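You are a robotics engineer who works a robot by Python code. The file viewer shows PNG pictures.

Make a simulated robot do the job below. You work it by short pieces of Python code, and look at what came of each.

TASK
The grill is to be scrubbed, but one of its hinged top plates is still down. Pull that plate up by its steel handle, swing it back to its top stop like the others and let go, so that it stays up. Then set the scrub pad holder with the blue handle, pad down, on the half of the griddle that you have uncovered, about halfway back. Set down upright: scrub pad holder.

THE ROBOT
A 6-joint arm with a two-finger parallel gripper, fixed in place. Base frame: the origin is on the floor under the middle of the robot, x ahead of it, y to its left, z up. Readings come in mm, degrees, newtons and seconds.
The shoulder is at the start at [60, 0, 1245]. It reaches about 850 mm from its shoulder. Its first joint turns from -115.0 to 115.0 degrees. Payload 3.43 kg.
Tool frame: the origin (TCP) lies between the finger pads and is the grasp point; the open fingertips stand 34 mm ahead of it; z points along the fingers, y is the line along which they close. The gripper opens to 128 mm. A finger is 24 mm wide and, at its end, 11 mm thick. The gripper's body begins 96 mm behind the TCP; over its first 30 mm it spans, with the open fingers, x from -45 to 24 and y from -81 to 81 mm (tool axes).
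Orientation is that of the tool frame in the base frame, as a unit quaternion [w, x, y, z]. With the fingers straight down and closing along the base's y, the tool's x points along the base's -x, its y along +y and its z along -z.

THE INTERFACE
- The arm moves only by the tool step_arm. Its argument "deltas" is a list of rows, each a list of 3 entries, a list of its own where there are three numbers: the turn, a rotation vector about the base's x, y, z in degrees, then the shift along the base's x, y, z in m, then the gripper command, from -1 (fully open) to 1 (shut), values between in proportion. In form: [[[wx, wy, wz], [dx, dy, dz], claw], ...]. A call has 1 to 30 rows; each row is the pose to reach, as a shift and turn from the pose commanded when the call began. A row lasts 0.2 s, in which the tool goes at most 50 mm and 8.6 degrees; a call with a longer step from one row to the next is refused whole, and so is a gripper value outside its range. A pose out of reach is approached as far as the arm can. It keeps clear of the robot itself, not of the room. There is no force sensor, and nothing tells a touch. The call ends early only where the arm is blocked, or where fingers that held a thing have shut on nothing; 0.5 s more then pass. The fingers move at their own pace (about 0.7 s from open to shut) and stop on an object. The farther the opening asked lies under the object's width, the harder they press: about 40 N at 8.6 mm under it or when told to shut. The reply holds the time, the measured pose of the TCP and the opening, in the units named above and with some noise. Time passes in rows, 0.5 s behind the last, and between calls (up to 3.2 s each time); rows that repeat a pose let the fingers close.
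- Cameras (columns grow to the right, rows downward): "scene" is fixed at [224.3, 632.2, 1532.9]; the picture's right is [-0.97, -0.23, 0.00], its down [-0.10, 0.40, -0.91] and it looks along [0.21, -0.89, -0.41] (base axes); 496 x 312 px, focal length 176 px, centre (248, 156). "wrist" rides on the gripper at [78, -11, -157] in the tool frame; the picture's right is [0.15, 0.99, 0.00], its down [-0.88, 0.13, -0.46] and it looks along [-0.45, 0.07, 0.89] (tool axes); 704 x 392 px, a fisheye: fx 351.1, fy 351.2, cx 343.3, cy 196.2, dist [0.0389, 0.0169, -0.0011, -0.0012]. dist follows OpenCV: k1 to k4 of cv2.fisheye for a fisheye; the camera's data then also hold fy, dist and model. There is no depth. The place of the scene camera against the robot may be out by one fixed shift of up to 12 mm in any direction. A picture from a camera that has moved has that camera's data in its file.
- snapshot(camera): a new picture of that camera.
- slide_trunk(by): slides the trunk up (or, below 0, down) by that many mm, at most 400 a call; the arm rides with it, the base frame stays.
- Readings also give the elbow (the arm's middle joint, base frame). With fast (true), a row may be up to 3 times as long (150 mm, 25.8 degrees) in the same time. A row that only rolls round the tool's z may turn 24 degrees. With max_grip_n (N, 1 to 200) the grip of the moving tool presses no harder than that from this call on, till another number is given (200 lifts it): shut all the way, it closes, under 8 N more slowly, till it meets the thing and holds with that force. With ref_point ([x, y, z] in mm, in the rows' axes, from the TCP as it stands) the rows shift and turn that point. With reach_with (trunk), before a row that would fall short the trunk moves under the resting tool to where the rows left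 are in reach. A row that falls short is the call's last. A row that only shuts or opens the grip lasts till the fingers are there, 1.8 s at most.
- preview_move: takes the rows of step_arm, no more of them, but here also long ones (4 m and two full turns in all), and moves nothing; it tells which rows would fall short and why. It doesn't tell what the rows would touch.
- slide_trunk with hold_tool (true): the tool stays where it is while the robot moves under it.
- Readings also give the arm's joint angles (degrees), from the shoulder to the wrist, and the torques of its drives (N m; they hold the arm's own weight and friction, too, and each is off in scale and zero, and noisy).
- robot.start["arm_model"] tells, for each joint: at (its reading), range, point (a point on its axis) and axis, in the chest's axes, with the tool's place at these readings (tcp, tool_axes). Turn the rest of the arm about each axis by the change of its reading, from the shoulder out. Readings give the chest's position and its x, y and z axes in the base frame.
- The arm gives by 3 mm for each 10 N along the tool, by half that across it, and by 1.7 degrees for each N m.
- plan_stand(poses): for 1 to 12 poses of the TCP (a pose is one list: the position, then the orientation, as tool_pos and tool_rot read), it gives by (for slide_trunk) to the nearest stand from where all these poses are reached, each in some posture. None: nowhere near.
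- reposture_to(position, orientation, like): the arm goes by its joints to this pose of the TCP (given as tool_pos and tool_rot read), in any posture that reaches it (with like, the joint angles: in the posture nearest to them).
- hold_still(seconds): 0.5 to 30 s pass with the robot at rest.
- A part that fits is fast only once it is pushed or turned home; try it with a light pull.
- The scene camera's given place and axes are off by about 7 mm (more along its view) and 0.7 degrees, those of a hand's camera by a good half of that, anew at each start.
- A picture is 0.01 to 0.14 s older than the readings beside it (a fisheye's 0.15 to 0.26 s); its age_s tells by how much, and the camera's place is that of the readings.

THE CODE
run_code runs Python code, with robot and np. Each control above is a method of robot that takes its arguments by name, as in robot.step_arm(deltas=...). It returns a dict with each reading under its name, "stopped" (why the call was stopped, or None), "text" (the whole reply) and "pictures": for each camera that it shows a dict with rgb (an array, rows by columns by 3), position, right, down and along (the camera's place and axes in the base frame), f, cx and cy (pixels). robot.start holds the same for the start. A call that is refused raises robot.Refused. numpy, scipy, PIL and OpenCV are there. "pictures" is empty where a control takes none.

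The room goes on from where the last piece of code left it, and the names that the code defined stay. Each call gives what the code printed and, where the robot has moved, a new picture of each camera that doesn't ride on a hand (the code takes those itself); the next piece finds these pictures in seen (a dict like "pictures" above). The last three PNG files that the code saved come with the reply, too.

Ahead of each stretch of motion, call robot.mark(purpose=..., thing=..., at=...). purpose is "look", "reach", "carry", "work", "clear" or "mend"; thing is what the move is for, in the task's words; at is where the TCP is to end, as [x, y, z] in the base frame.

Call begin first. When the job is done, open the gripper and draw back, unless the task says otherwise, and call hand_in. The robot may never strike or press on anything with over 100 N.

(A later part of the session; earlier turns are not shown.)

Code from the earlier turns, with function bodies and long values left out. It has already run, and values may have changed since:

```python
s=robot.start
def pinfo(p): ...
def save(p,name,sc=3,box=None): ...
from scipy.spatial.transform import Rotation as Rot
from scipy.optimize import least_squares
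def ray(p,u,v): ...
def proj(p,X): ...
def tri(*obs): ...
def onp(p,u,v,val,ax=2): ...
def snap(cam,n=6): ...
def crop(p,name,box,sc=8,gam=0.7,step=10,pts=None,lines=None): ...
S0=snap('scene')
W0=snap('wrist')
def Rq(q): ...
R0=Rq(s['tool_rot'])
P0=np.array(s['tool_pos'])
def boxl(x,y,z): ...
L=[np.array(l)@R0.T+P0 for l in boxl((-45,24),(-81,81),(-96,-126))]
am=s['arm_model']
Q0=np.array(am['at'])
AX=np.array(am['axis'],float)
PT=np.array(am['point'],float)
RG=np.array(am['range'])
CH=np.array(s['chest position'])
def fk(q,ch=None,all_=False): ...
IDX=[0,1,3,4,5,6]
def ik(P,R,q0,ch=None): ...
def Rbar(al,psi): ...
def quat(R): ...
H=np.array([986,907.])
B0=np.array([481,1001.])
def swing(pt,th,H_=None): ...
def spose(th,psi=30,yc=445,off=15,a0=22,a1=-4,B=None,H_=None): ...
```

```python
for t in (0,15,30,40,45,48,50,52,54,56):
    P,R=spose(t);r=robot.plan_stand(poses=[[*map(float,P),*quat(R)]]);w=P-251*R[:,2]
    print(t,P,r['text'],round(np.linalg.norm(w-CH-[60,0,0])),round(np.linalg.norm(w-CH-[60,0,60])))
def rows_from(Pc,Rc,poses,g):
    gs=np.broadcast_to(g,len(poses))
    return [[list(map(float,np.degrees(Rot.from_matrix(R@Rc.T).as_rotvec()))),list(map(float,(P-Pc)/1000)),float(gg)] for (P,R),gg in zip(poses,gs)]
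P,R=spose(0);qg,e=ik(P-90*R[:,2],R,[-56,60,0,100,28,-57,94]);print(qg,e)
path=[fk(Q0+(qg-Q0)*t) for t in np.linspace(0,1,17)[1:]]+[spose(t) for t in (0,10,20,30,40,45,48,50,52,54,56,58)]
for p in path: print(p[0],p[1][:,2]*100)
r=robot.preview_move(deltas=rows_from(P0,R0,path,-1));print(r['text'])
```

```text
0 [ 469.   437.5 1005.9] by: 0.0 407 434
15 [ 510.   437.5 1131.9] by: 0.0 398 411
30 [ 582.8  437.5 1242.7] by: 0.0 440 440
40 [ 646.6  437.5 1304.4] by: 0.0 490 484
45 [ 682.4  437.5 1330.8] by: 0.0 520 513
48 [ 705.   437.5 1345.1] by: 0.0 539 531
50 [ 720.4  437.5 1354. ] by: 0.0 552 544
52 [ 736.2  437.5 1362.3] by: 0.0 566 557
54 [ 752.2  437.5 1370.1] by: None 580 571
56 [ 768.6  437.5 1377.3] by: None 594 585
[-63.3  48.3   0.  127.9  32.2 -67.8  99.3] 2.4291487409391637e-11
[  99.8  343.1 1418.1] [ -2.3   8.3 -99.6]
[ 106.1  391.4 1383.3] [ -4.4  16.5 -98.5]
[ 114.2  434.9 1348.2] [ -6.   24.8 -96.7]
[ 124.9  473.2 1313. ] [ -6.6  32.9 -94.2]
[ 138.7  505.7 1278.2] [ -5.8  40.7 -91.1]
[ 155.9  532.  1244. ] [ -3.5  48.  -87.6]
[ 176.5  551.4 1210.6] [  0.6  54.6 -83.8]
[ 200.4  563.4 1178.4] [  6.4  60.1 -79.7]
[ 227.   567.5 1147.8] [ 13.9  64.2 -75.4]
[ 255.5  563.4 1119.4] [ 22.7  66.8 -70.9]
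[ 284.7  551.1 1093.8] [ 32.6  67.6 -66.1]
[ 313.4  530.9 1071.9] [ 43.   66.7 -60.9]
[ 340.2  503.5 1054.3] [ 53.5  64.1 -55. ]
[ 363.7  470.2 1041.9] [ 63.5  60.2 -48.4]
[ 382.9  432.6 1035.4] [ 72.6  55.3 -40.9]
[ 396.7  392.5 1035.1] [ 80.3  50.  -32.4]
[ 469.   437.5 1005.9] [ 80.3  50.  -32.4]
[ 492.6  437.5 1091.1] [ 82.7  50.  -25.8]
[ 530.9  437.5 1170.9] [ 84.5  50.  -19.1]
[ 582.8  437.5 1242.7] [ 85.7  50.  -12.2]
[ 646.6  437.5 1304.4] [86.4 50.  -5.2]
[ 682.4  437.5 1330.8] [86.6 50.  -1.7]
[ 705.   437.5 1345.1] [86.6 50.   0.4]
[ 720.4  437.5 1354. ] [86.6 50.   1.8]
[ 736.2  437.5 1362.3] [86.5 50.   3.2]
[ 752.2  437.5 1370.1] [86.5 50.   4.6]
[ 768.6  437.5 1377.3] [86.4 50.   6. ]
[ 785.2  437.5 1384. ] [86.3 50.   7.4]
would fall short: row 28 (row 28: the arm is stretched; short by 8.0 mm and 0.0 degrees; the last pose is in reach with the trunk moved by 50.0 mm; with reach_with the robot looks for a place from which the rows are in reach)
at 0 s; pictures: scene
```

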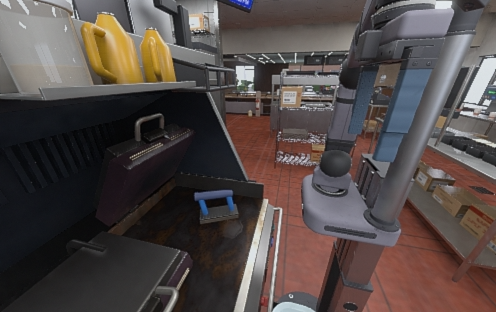

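```python
from scipy.spatial.transform import Slerp
ch=CH+[0,0,55]
Pg,Rg=spose(0);Ppre=Pg-90*Rg[:,2]
qs,_=ik(P0,R0,Q0,ch);qp,_=ik(Ppre,Rg,[-60,60,0,120,30,-67,99],ch);print(qs,qp)
CAMR=R0.T@np.stack([W0['right'],W0['down'],W0['along']],1);CAMP=R0.T@(W0['position']-P0)
def wcam(P,R):
    p=dict(W0);M=R@CAMR;p.update(position=P+R@CAMP,right=M[:,0],down=M[:,1],along=M[:,2]);return p
ws=fk(qs,ch,True)[2][5];wp=fk(qp,ch,True)[2][5];print(ws,wp)
def app(t):
    q=qs+(qp-qs)*t;w=ws+(wp-ws)*t+np.array([35,-25,0])*np.sin(np.pi*t)
    def f(x):
        qq=q.copy();qq[[0,1,3]]=x;return fk(qq,ch,True)[2][5]-w
    q[[0,1,3]]=least_squares(f,q[[0,1,3]]).x
    tot0=qs[1]+qs[3]+qs[5];tot1=qp[1]+qp[3]+qp[5];u=1-(1-t)**1.6
    q[5]=tot0+(tot1-tot0)*u-q[1]-q[3]
    return q
for t in np.linspace(0,1,21):
    q=app(t);P,R=fk(q,ch);c=wcam(P,R)
    print(round(t,2),q,P,R[:,2]*100,proj(c,[481,470,1001]),proj(c,[885,280,993]),proj(c,[700,400,1470]))
```

```text
[-83.4  -5.3   0.   82.1   0.  103.1  83.4] [-63.3  59.6   0.  122.1  31.1 -72.5 102.3]
[  94.1  291.3 1702.3] [ 195.1  267.  1116.5]
0.0 [-83.4  -5.3   0.   82.1   0.  103.1  83.4] [  94.1  291.8 1451.3] [  -0.     0.2 -100. ] [397.  267.6] [298.7 364.5] [353.9 525.6]
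0.05 [-81.3  -7.7   0.   90.3   1.6  91.7  84.4] [ 101.6  311.8 1423.3] [ -1.2  10.2 -99.5] [379.7 267.9] [289.9 375.8] [365.1 539. ]
0.1 [-79.1  -9.4   0.   97.5   3.1  80.8  85.3] [ 110.9  331.1 1397.8] [ -1.6  19.9 -98. ] [365.3 268.8] [285.8 387.6] [383.  550.1]
0.15 [-76.9 -10.5   0.  104.1   4.7  70.1  86.3] [ 122.4  349.4 1374.3] [ -1.1  29.1 -95.7] [353.4 269.5] [286.2 398.8] [406.7 557.3]
0.2 [-74.7 -10.9   0.  110.    6.2  59.6  87.2] [ 136.3  366.3 1352.6] [  0.6  37.7 -92.6] [343.7 269.3] [290.7 408.1] [434.9 559.2]
0.25 [-72.7 -10.6   0.  115.3   7.8  49.2  88.2] [ 152.6  381.4 1332.3] [  3.4  45.4 -89. ] [335.9 267.8] [298.5 414.7] [466.1 554.9]
0.3 [-70.8  -9.7   0.  120.    9.4  38.9  89.1] [ 171.2  394.5 1313.1] [  7.4  52.1 -85.1] [329.5 264.5] [308.6 417.9] [498.6 544.1]
0.35 [-69.   -8.1   0.  124.2  10.9  28.6  90. ] [ 191.7  405.1 1294.4] [ 12.4  57.6 -80.8] [324. 259.] [320.2 417.3] [530.7 527. ]
0.4 [-67.5  -5.7   0.  127.8  12.5  18.3  91. ] [ 213.7  413.  1276.2] [ 18.3  61.8 -76.4] [318.9 251.3] [332.  412.6] [561.  504.4]
0.45 [-66.1  -2.7   0.  130.8  14.    8.2  91.9] [ 236.7  418.2 1257.9] [ 24.9  64.8 -72. ] [313.8 241.2] [343.1 404.3] [588.2 477.3]
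0.5 [-65.    1.1   0.  133.3  15.6  -1.9  92.9] [ 259.9  420.7 1239.6] [ 32.   66.4 -67.6] [308.5 229. ] [352.6 392.8] [611.7 447.3]
0.55 [-64.    5.6   0.  135.   17.1 -11.8  93.8] [ 282.6  420.7 1221.1] [ 39.2  66.7 -63.3] [302.8 215.1] [360.1 378.9] [631.  416.1]
0.6 [-63.3  10.7   0.  136.2  18.7 -21.4  94.8] [ 304.1  418.8 1202.4] [ 46.3  66.1 -59.1] [297.2 200. ] [365.3 363.7] [646.3 385.2]
0.65 [-62.8  16.3   0.  136.6  20.2 -30.6  95.7] [ 323.9  415.5 1183.6] [ 52.9  64.6 -54.9] [292.  184.3] [368.4 348.1] [658.  356.3]
0.7 [-62.5  22.3   0.  136.4  21.8 -39.2  96.7] [ 341.4  411.4 1164.6] [ 59.   62.7 -50.8] [288.1 168.8] [369.9 333.2] [666.7 330.3]
0.75 [-62.4  28.5   0.  135.5  23.4 -47.1  97.6] [ 356.3  407.2 1145.4] [ 64.4  60.5 -46.8] [286.4 154.2] [370.6 319.7] [673.3 307.9]
0.8 [-62.4  34.8   0.  134.   24.9 -54.2  98.5] [ 368.7  403.3 1125.7] [ 69.   58.2 -43. ] [288.1 140.9] [371.4 307.9] [678.7 289.3]
0.85 [-62.5  41.1   0.  131.8  26.5 -60.4  99.5] [ 378.6  399.9 1105.2] [ 72.8  56.  -39.5] [294.  129.3] [373.1 298. ] [683.9 274.1]
0.9 [-62.7  47.4   0.  129.1  28.  -65.6 100.4] [ 386.4  397.1 1083.7] [ 75.9  54.  -36.4] [305.2 119.5] [376.6 289.8] [689.7 261.8]
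0.95 [-63.   53.6   0.  125.8  29.6 -69.6 101.4] [ 392.3  394.8 1060.6] [ 78.4  52.  -33.9] [322.7 111. ] [382.9 282.8] [697.3 251.8]
1.0 [-63.3  59.6   0.  122.1  31.1 -72.5 102.3] [ 396.7  392.5 1035.1] [ 80.3  50.  -32.4] [348.  103.6] [393.3 276.6] [708.5 243.8]
at 0 s; pictures: none, as the robot has not moved
```

```python
CUR=dict(P=P0.copy(),R=R0.copy(),g=-1.)
LOG=[]
def gmm(mm): return 1-mm/64
def sample(fn,t0,t1,dmax=40,amax=7,ease=0.5):
    ts=np.linspace(t0,t1,81);ps=[fn(t) for t in ts]
    c=[0]
    for (a,A),(b,B) in zip(ps[:-1],ps[1:]):
        c.append(c[-1]+max(np.linalg.norm(b-a)/dmax,np.degrees(Rot.from_matrix(B@A.T).magnitude())/amax,1e-6))
    c=np.array(c);n=max(2,int(np.ceil(c[-1]*(1+ease*0.5))))
    u=np.linspace(0,1,n+1)[1:];u=(1-ease)*u+ease*(3*u**2-2*u**3)
    tt=np.interp(u*c[-1],c,ts);return [fn(t) for t in tt],tt
def go(poses,g,prev=True,**kw):
    rows=rows_from(CUR['P'],CUR['R'],poses,g)
    if prev:
        t=robot.preview_move(deltas=rows)['text']
        if 'would fall short: row' in t: print('PREVIEW',t);return None
    r=robot.step_arm(deltas=rows,**kw);LOG.append(r);print(r['text'])
    CUR.update(P=poses[-1][0].copy(),R=poses[-1][1].copy(),g=rows[-1][2])
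    print('err',np.array(r['tool_pos'])-CUR['P'],np.degrees(Rot.from_matrix(Rq(r['tool_rot'])@CUR['R'].T).as_rotvec()),'rows',len(rows))
    return r
robot.mark(purpose='reach',thing='steel handle of the top plate',at=[float(v) for v in Pg])
r=robot.slide_trunk(by=55,hold_tool=True);print(r['text'])
poses,tt=sample(lambda t:fk(app(t),ch),0,0.55)
r=go(poses,-1)
S1=snap('scene');W1=snap('wrist');save(W1,'w.png',2)
```

```text
t: 1.5
tool_pos: [94.2, 291.8, 1450.9]
tool_rot: [0.0, 0.0, 1.0, 0.0]
finger_gap: 128.1
joint angles: [-83.3, -5.4, 0.0, 82.0, 0.0, 103.3, 83.3]
joint torques: [0.56, -6.01, 0.1, -6.58, 0.04, 0.07, 0.02]
elbow: [58.3, 7.4, 1598.0]
trunk travel left (down, up): [-980.0, 10.0]
chest position: [0.2, 0.3, 1298.9]
chest axes: [[1.0, 0.0, 0.0], [0.0, 1.0, 0.0], [0.0, 0.0, 1.0]]
t: 4.5
tool_pos: [282.5, 421.4, 1221.0]
tool_rot: [0.048, 0.37, 0.826, 0.424]
finger_gap: 128.1
joint angles: [-64.0, 5.3, 0.0, 134.8, 18.7, -11.2, 92.2]
joint torques: [-0.15, -9.35, 0.08, -6.06, -0.03, -1.01, 0.02]
elbow: [86.0, 56.5, 1589.7]
joints allow a turn about the tool's z of: [80.0, -270.0]
trunk travel left (down, up): [-980.0, 10.0]
chest position: [0.5, 0.7, 1298.9]
chest axes: [[1.0, 0.0, -0.0002], [0.0, 1.0, -0.0004], [0.0002, 0.0004, 1.0]]
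err [-0.1  0.7 -0.1] [-0.2  0.  -0.1] rows 13
at 5 s; pictures: scene, w.png
```

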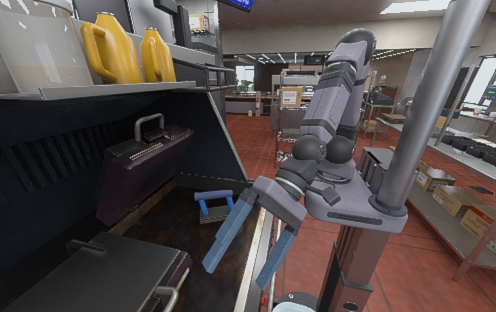

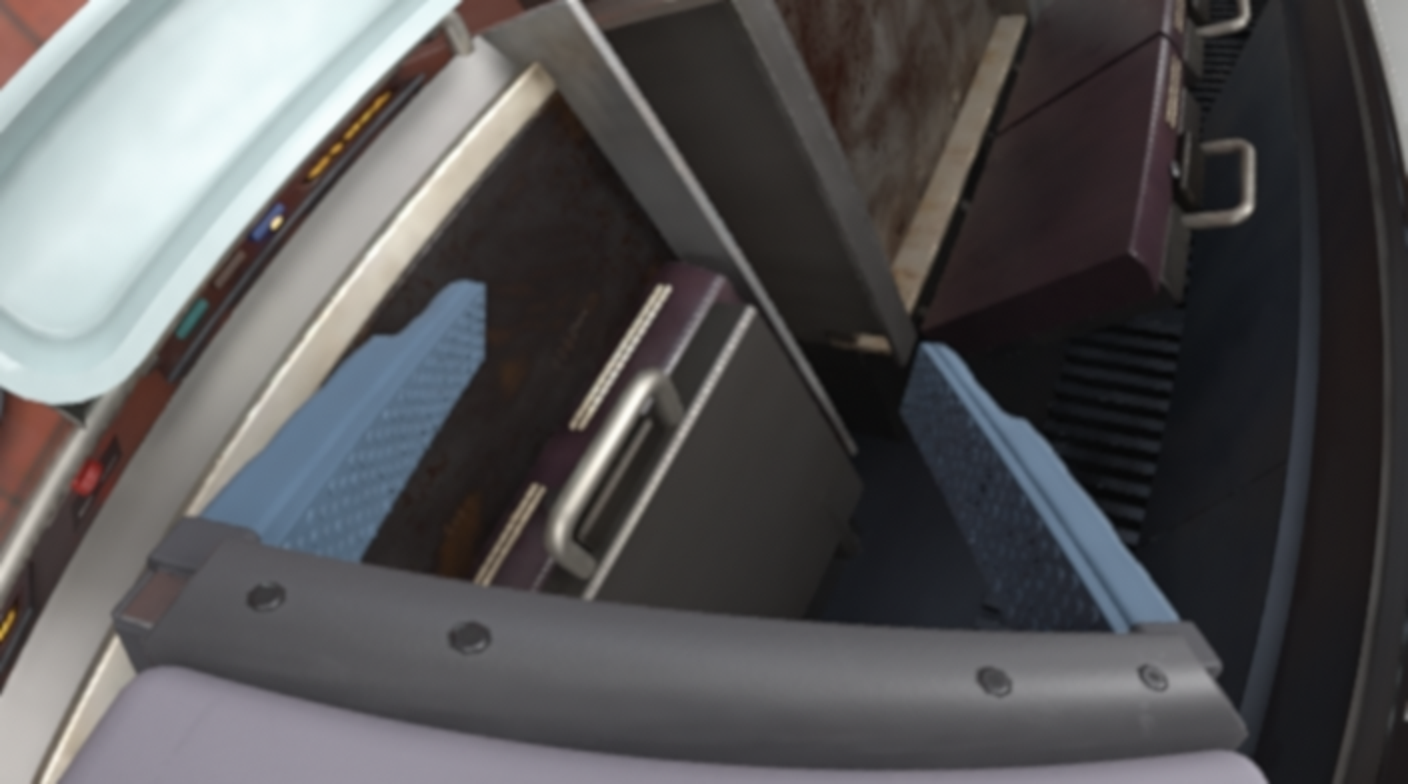

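```python
HL=[[(548,403,980),(481,403,1001),(481,541,1001),(548,541,980)],[(551,280,993),(551,661,993),(886,661,993),(886,280,993),(551,280,993)],[(551,252,943),(551,692,943)]]
crop(W1,'a.png',(220,110,450,320),5,0.8,10,lines=HL)
crop(W1,'b.png',(440,0,704,200),5,0.55,10)
P1=np.array(r['tool_pos']);R1=Rq(r['tool_rot'])
L=[np.array(l)@R1.T+P1 for l in boxl((-12,12),(64,75),(34,0))+boxl((-12,12),(-64,-75),(34,0))+boxl((-45,24),(-81,81),(-96,-126))]
crop(S1,'c.png',(190,120,380,300),6,0.8,10,pts=[P1],lines=L)
```

```text
at 5 s; pictures: a.png, b.png, c.png
```

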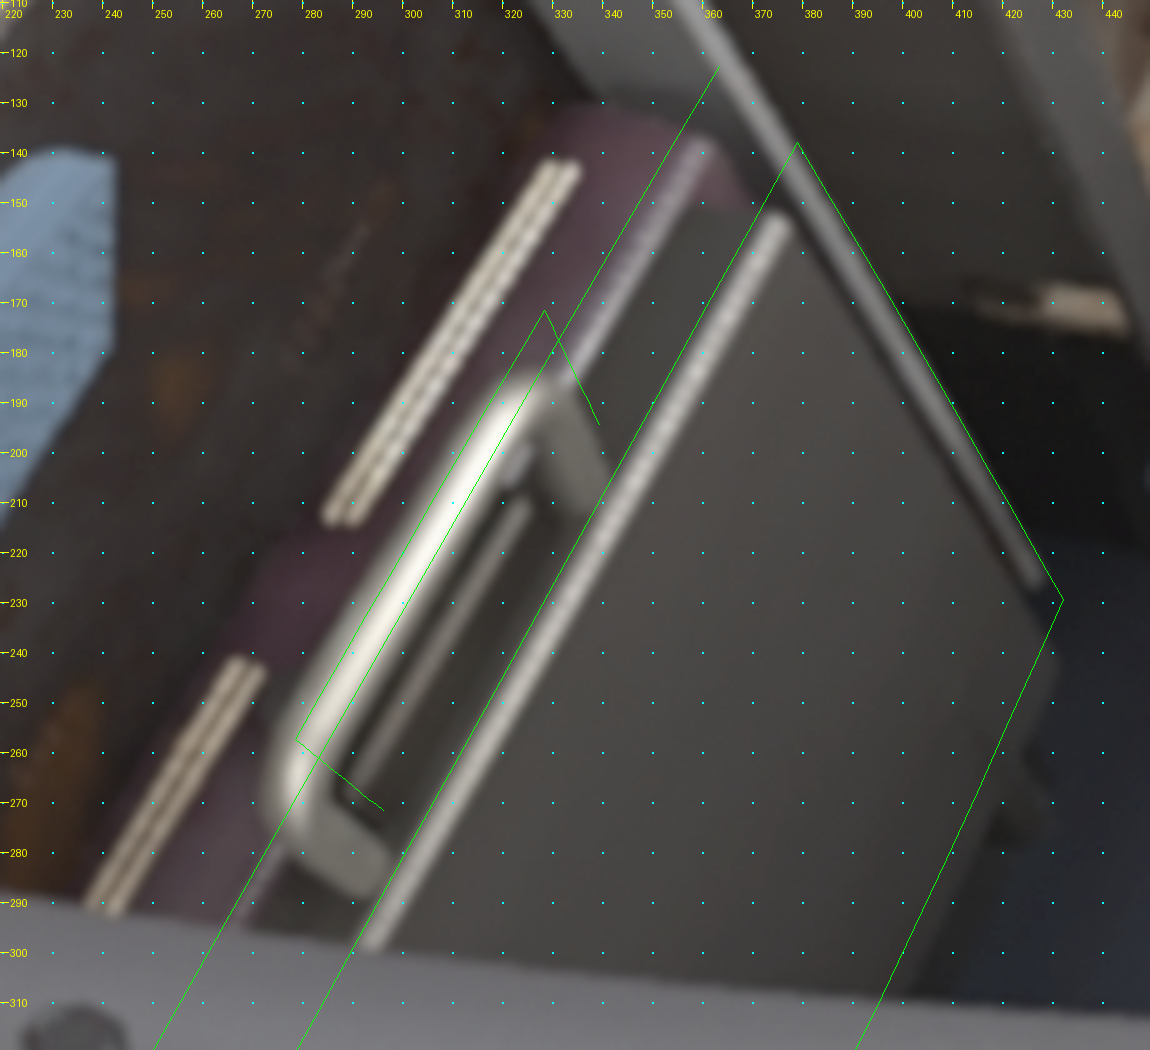

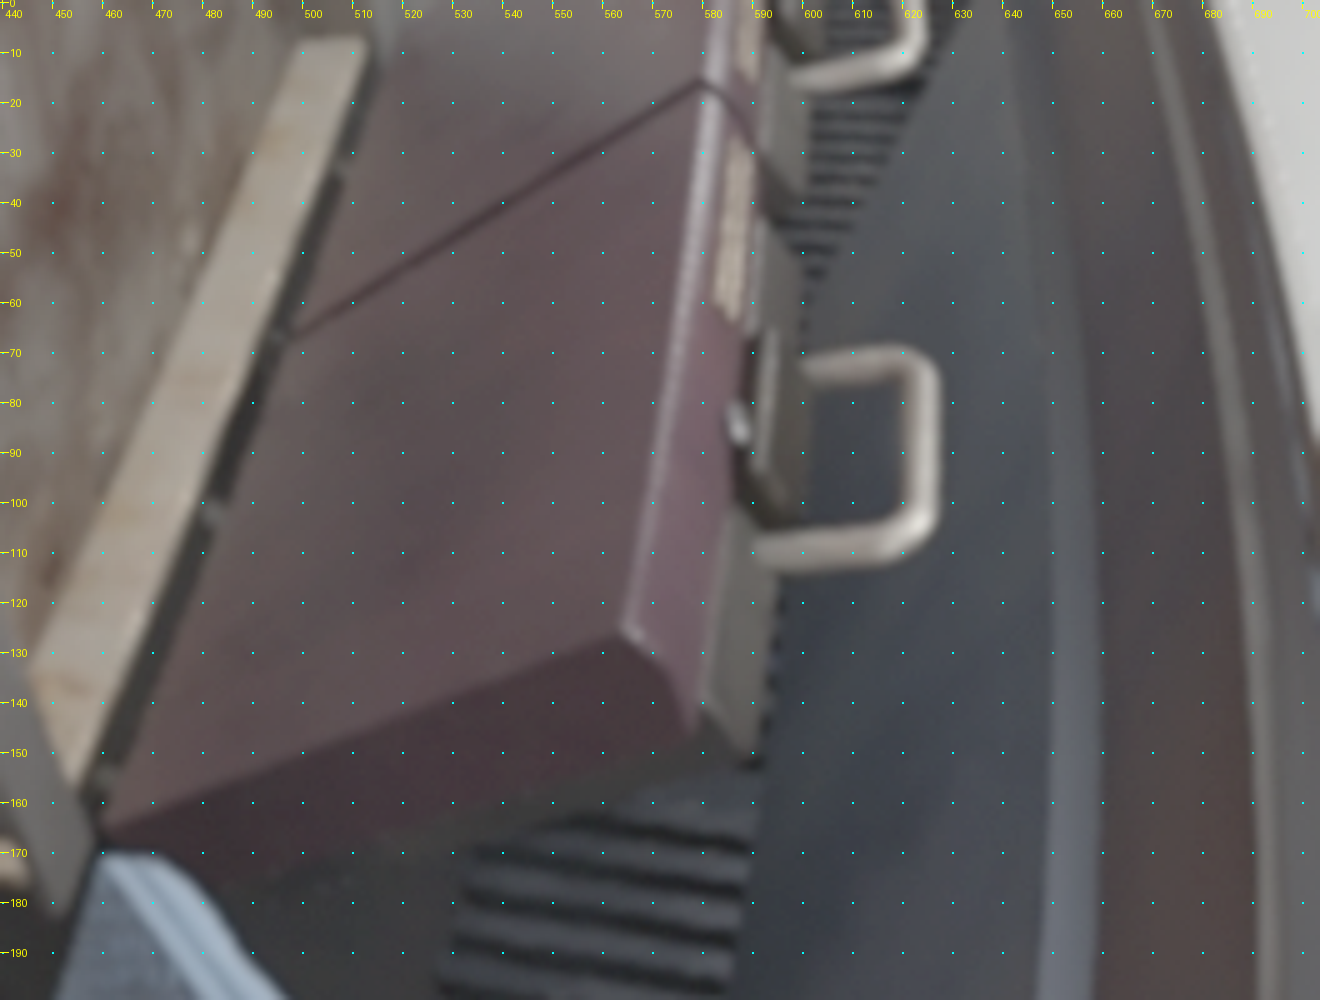

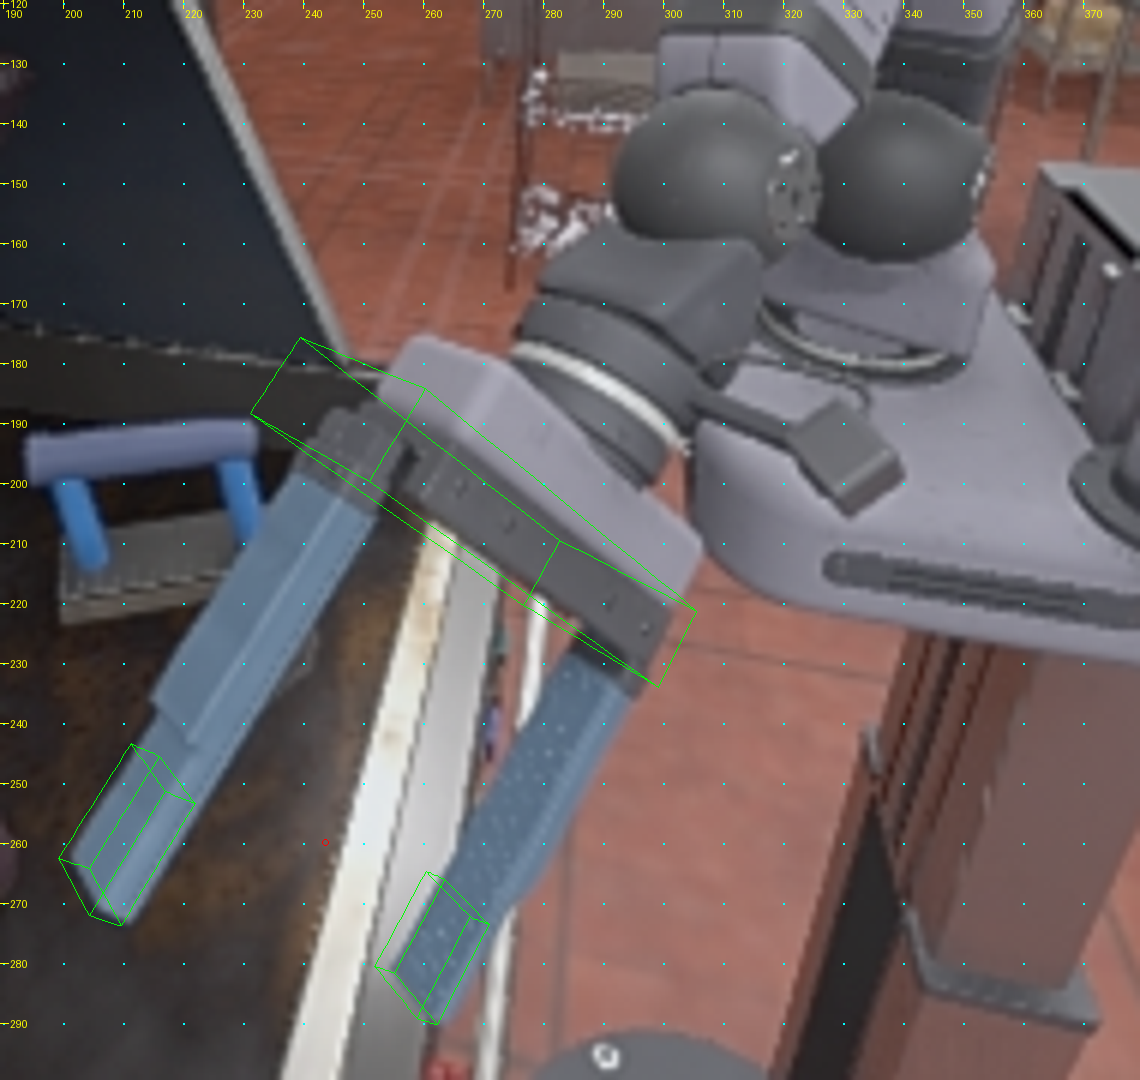

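```python
FL=boxl((-12,12),(64,75),(34,0))+boxl((-12,12),(-64,-75),(34,0))
crop(W1,'a.png',(170,110,530,260),4,0.8,10,lines=[np.array(l)@R1.T+P1 for l in FL])
crop(W1,'b.png',(0,0,400,270),3.6,0.8,10)
crop(W0,'c.png',(290,90,600,250),5,0.8,10)
```

```text
at 5 s; pictures: a.png, b.png, c.png
```

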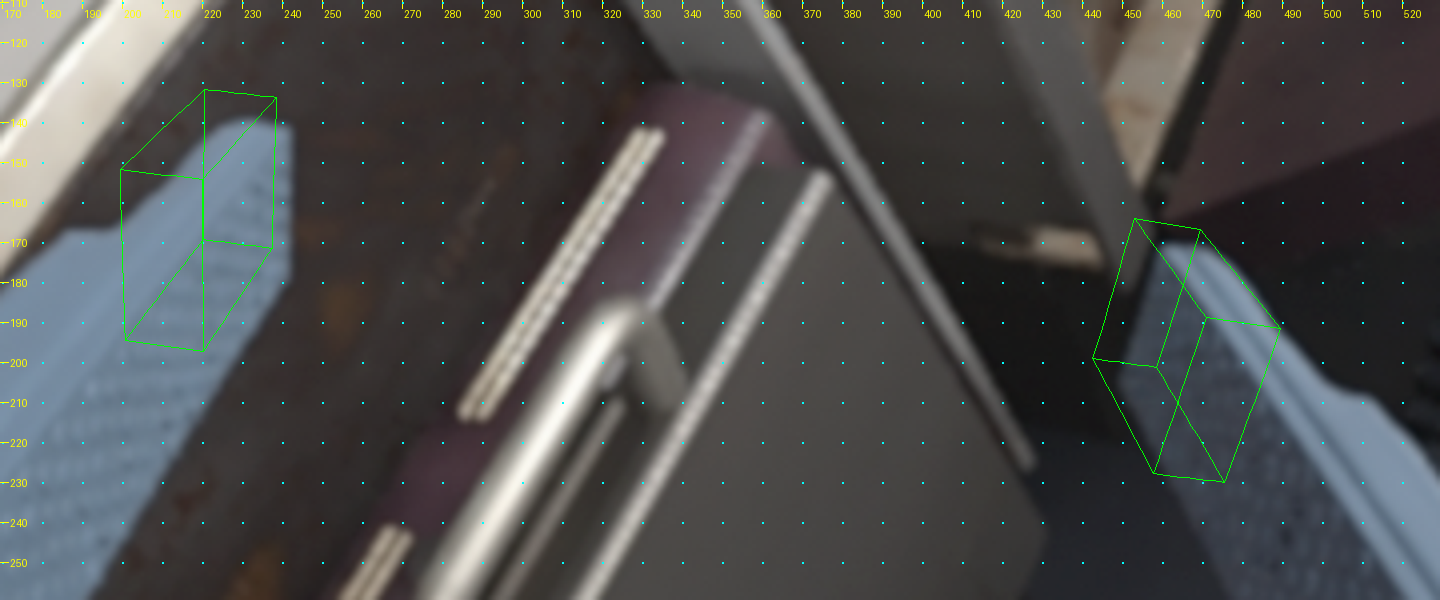

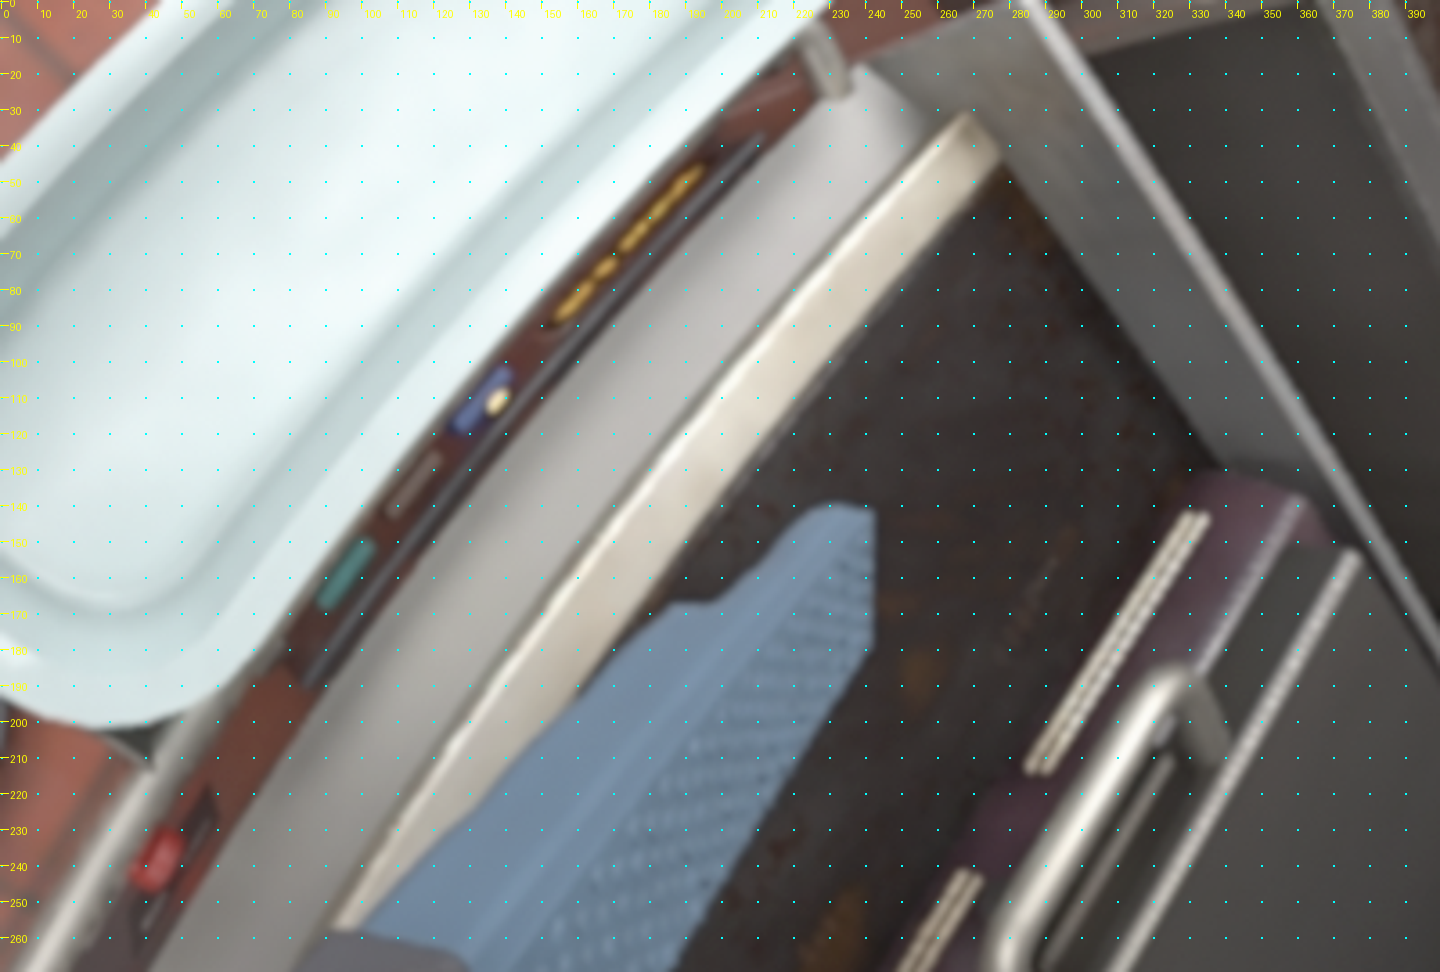

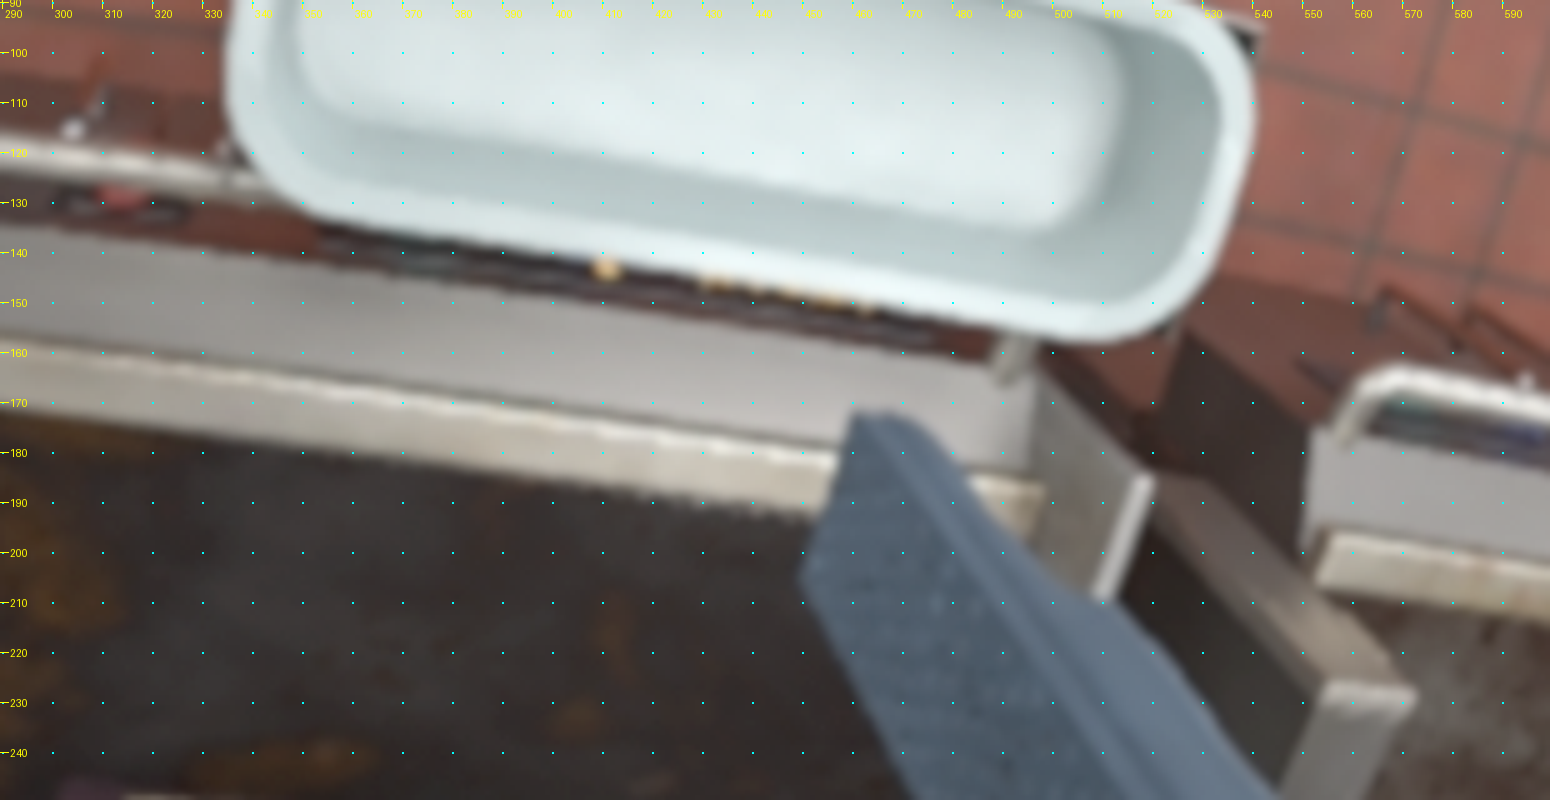

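```python
VIEW={'S':(S0,None,None),'W0':(W0,P0,R0),'W1':(W1,P1,R1)}
def corr(p,dp,dr):
    M=np.stack([p['right'],p['down'],p['along']],1);q=dict(p)
    M2=M@Rot.from_rotvec(np.radians(dr)).as_matrix()
    q.update(position=p['position']+M@dp,right=M2[:,0],down=M2[:,1],along=M2[:,2]);return q
PAR=dict(gam=(0,1),yc=(465,50),yc2=(15,50),yc3=(1100,500),dx3=(0,15),dz3=(0,3),th=(56,20),Hx=(986,100),Hz=(907,100),
 xh=(551,50),zh=(993,50),wh=(190,50),xr=(886,50),xp=(551,50),zp=(943,50),wp=(220,50),xpr=(886,50),xs=(530,50),zs=(908,50),ws=(186,50),wi=(30,50),
 xb=(481,50),zb=(1001,50),wl=(69,50),zl=(980,50),zg=(877,50),xl=(337,50),xf=(310,50),y0=(-212,50),y1=(700,50),xk=(918,50),
 rx=(262,99),ry=(245,99),rz=(760,99),lx=(262,99),ly=(480,99),lz=(790,99))
for i in range(3):
    PAR['sp%d'%i]=(0,6 if i<2 else 9);PAR['sr%d'%i]=(0,.5);PAR['wp%d'%i]=(0,3);PAR['wr%d'%i]=(0,.3)
def G(m,X):
    X=np.array(X,float)-[600,240,0];return Rot.from_rotvec([0,0,np.radians(m['gam'])]).apply(X)+[600,240,0]
def PL(m,k,x,y,z):
    if k==1: return G(m,(x,m['yc']+y,z))
    if isinstance(k,str):
        a=swing((x,z),m[k],np.array([m['Hx'],m['Hz']]));return G(m,(a[0],m['yc']+y,a[1]))
    a=swing((x,z),m['th'],np.array([m['Hx'],m['Hz']]))
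    return G(m,(a[0],m['yc2']+y,a[1])) if k==2 else G(m,(a[0]+m['dx3'],m['yc3']+y,a[1]+m['dz3']))
def pt(k,x,w,sg,z): return lambda m:PL(m,k,m[x],sg*m[w],m[z])
def bar(k): return lambda m:(PL(m,k,m['xb'],-50,m['zb']),PL(m,k,m['xb'],50,m['zb']))
def leg(k,sg): return lambda m:(PL(m,k,m['xb'],sg*m['wl'],m['zb']),PL(m,k,m['xh'],sg*m['wl'],m['zl']))
def yl(k,x,z): return lambda m:(PL(m,k,m[x],-50,m[z]),PL(m,k,m[x],50,m[z]))
def gp(x,y,z): return lambda m:G(m,(m[x],m[y],m[z]))
def tp(P,R,X): return lambda m:P+R@np.array(X,float)
OP=[('S',(179.5,249.5),pt(1,'xh','wh',-1,'zh')),('W0',(309,280.3),pt(1,'xh','wh',-1,'zh')),('W0',(464.5,294.5),pt(1,'xh','wh',1,'zh')),('W1',(375.5,152.5),pt(1,'xh','wh',1,'zh')),
('S',(102,230.5),pt(1,'xr','wh',-1,'zh')),('W1',(431.5,241),pt(1,'xr','wh',1,'zh')),
('S',(186.5,251.5),pt(1,'xp','wp',-1,'zp')),('W0',(298.5,265),pt(1,'xp','wp',-1,'zp')),('W0',(469.8,282),pt(1,'xp','wp',1,'zp')),('W1',(360.5,137),pt(1,'xp','wp',1,'zp')),
('S',(187.8,267.8),pt(1,'xs','ws',-1,'zs')),('W0',(314,251.3),pt(1,'xs','ws',-1,'zs')),('W0',(457.8,266),pt(1,'xs','ws',1,'zs')),('W1',(332.5,142),pt(1,'xs','ws',1,'zs')),
('W0',(399.5,260.5),pt(1,'xs','wi',1,'zs')),('W1',(287.3,214),pt(1,'xs','wi',1,'zs')),('W0',(377,257.5),pt(1,'xs','wi',-1,'zs')),('W1',(269.5,241.7),pt(1,'xs','wi',-1,'zs')),
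('S',(106,148),pt(2,'xh','wh',1,'zh')),('S',(173,123),pt(2,'xh','wh',-1,'zh')),('S',(110,159.5),pt(2,'xp','wp',1,'zp')),('S',(95,216),pt(2,'xpr','wp',1,'zp')),
('S',(130,158.8),pt(2,'xs','ws',1,'zs')),('S',(161.5,143),pt(2,'xs','wi',1,'zs')),('S',(170,138.5),pt(2,'xs','wi',-1,'zs')),('S',(189.3,129.3),pt(2,'xs','ws',-1,'zs')),
('W1',(590.5,151),pt(3,'xh','wh',-1,'zh')),('W1',(577.5,146),pt(3,'xp','wp',-1,'zp')),
('S',(263,198.5),gp('xl','y0','zg')),('W0',(125.5,151.5),gp('xl','y0','zg')),('S',(267.5,199),gp('xf','y0','zg')),('W0',(124.5,140),gp('xf','y0','zg')),
('W0',(498,186.5),gp('xf','y1','zg')),('W1',(268,30.5),gp('xf','y1','zg')),('W1',(278,42.5),gp('xl','y1','zg')),('S',(175.5,185.5),gp('xk','y0','zg')),
('S',(263.3,300.5),gp('rx','ry','rz')),('W0',(313.7,127.5),gp('rx','ry','rz')),('W1',(43,238.5),gp('rx','ry','rz')),('W0',(411,143.2),gp('lx','ly','lz')),('W1',(137.7,111),gp('lx','ly','lz')),
('W1',(242.5,141),tp(P1,R1,(12,-64,34))),('W1',(242.3,179),tp(P1,R1,(-12,-64,34))),('W1',(459.7,171),tp(P1,R1,(12,64,34))),('W1',(449,205.5),tp(P1,R1,(-12,64,34))),
('S',(211,273.5),tp(P1,R1,(12,64,34))),('S',(260,289),tp(P1,R1,(12,-64,34))),('S',(253.7,280.8),tp(P1,R1,(-12,-64,34)))]
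OL=[('S',(171,301),bar(1)),('S',(166.3,310),bar(1)),('W0',(380,266.5),bar(1)),('W0',(410,269.2),bar(1)),('W1',(287,247),bar(1)),('W1',(311,205),bar(1)),
('S',(160,289.5),leg(1,-1)),('S',(168,290),leg(1,-1)),('W0',(361.3,280),leg(1,-1)),('W0',(420.3,284),leg(1,1)),('W1',(289,281),leg(1,-1)),('W1',(335,203),leg(1,1)),
('S',(145,118.3),bar(2)),('S',(155,115.2),bar(2)),('S',(137.1,128),leg(2,1)),('S',(137.5,138),leg(2,1)),('S',(161.2,120),leg(2,-1)),('S',(161,127),leg(2,-1)),
('W1',(623.7,82),bar(3)),('W1',(623.5,98),bar(3)),('W1',(598,110.2),leg(3,-1)),('W1',(612,109),leg(3,-1)),('W1',(604,73.2),leg(3,1)),('W1',(613,72.3),leg(3,1)),
('S',(138,310.5),yl(1,'xh','zh')),('W1',(295,297),yl(1,'xh','zh')),('S',(50,271),yl(1,'xr','zh')),('W1',(402,304),yl(1,'xr','zh')),
('S',(254.5,230),yl(1,'xl','zg')),('S',(233,311),yl(1,'xl','zg')),('W0',(300,173),yl(1,'xl','zg')),('W0',(400,186),yl(1,'xl','zg')),('W1',(180,162),yl(1,'xl','zg')),('S',(121,234),yl(1,'xk','zg'))]
def cams(m):
    sp,sr,wp_,wr=[np.array([m[k+str(i)] for i in range(3)]) for k in ('sp','sr','wp','wr')]
    return {k:(corr(v[0],sp,sr) if k[0]=='S' else corr(v[0],wp_,wr)) for k,v in VIEW.items()}
EXTRA=[lambda m:(m['xpr']-m['xr'])/8]
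def resid(x,show=False):
    m=dict(zip(PAR,x));C=cams(m);r=[(m[k]-v[0])/v[1] for k,v in PAR.items()]+[f(m) for f in EXTRA]
    for v,uv,f in OP:
        e=proj(C[v],f(m))-uv;r+=list(e/(.5 if v[0]=='S' else .8))
        if show and np.abs(e).max()>1.2: print(v,uv,e)
    for v,uv,f in OL:
        a,b=f(m);o,d=ray(C[v],*uv);n=np.cross(a-o,b-o);e=d@n/np.linalg.norm(n)*C[v]['f'];r.append(e/(.4 if v[0]=='S' else .8))
        if show and abs(e)>1: print('L',v,uv,e)
    return np.array(r)
def fit():
    global m,C,SOL
    SOL=least_squares(resid,[v[0] for v in PAR.values()],loss='soft_l1',f_scale=2,x_scale=[min(v[1],10) for v in PAR.values()]);resid(SOL.x,True)
    sd=np.sqrt(np.diag(np.linalg.inv(SOL.jac.T@SOL.jac)));m=dict(zip(PAR,SOL.x));C=cams(m)
    print(', '.join(f'{k}={m[k]:.2f}±{e:.1f}' for k,e in zip(PAR,sd)))
    print('bar low',PL(m,1,m['xb'],0,m['zb']),'bar up',PL(m,'th',m['xb'],0,m['zb']))
fit()
```

```text
W1 (375.5, 152.5) [ 0.2 -1.2]
W1 (360.5, 137) [ 0.1 -1.3]
W1 (332.5, 142) [-1.  -1.5]
W1 (577.5, 146) [0.3 1.3]
W0 (498, 186.5) [0.4 4. ]
W1 (278, 42.5) [-1.5 -0.4]
W0 (313.7, 127.5) [ 3.5 -0.1]
W1 (459.7, 171) [-0.6 -1.2]
gam=-0.78±0.2, yc=458.45±0.9, yc2=-10.81±4.7, yc3=1149.23±9.7, dx3=14.29±8.2, dz3=-2.44±2.5, th=55.35±0.5, Hx=1032.05±8.3, Hz=863.51±6.6, xh=570.01±3.3, zh=964.55±3.1, wh=196.06±1.6, xr=924.13±6.7, xp=568.33±3.3, zp=913.55±3.4, wp=226.92±1.8, xpr=924.86±8.8, xs=547.83±3.2, zs=873.36±3.6, ws=194.03±1.6, wi=29.23±0.8, xb=491.06±2.8, zb=977.00±3.0, wl=72.21±0.9, zl=951.13±3.5, zg=838.60±6.5, xl=350.56±2.9, xf=322.61±2.9, y0=-260.95±5.7, y1=709.18±4.5, xk=972.21±8.9, rx=265.85±2.4, ry=230.05±2.9, rz=730.93±8.9, lx=283.81±6.6, ly=492.62±6.3, lz=686.07±28.4, sp0=-1.17±1.6, sr0=0.28±0.2, wp0=0.75±0.5, wr0=0.25±0.1, sp1=4.94±2.3, sr1=-0.13±0.2, wp1=-3.30±0.5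, wr1=-1.13±0.1, sp2=3.34±2.4, sr2=0.31±0.2, wp2=0.82±0.8, wr2=0.56±0.1
bar low [494.  459.9 977. ] bar up [ 820.8  455.5 1373.1]
at 5 s; pictures: none, as the robot has not moved
```

```python
def circ(cam,c,r):
    d=c-cam['position'];d=d/np.linalg.norm(d);a=np.cross(d,[0.3,0.1,1]);a/=np.linalg.norm(a);b=np.cross(d,a)
    return [c+r*(np.cos(t)*a+np.sin(t)*b) for t in np.linspace(0,2*np.pi,25)]
sh0=np.array([60.4,-1.2,1245.1]);sh1=np.array([60.5,.7,1298.9]);wr1=P1-251*R1[:,2]
c=dict(C['W0']);crop(c,'a.png',(0,0,360,160),4,0.7,10,lines=[circ(c,sh0,56)])
c=dict(C['S']);c['rgb']=S1['rgb'];crop(c,'b.png',(190,120,380,300),6,0.7,10,lines=[circ(c,sh1,56),circ(c,wr1,40)]+[np.array(l)@R1.T+P1 for l in FL])
c=dict(C['W0']);crop(c,'c.png',(340,0,704,200),4,0.8,10)
```

```text
at 5 s; pictures: a.png, b.png, c.png
```

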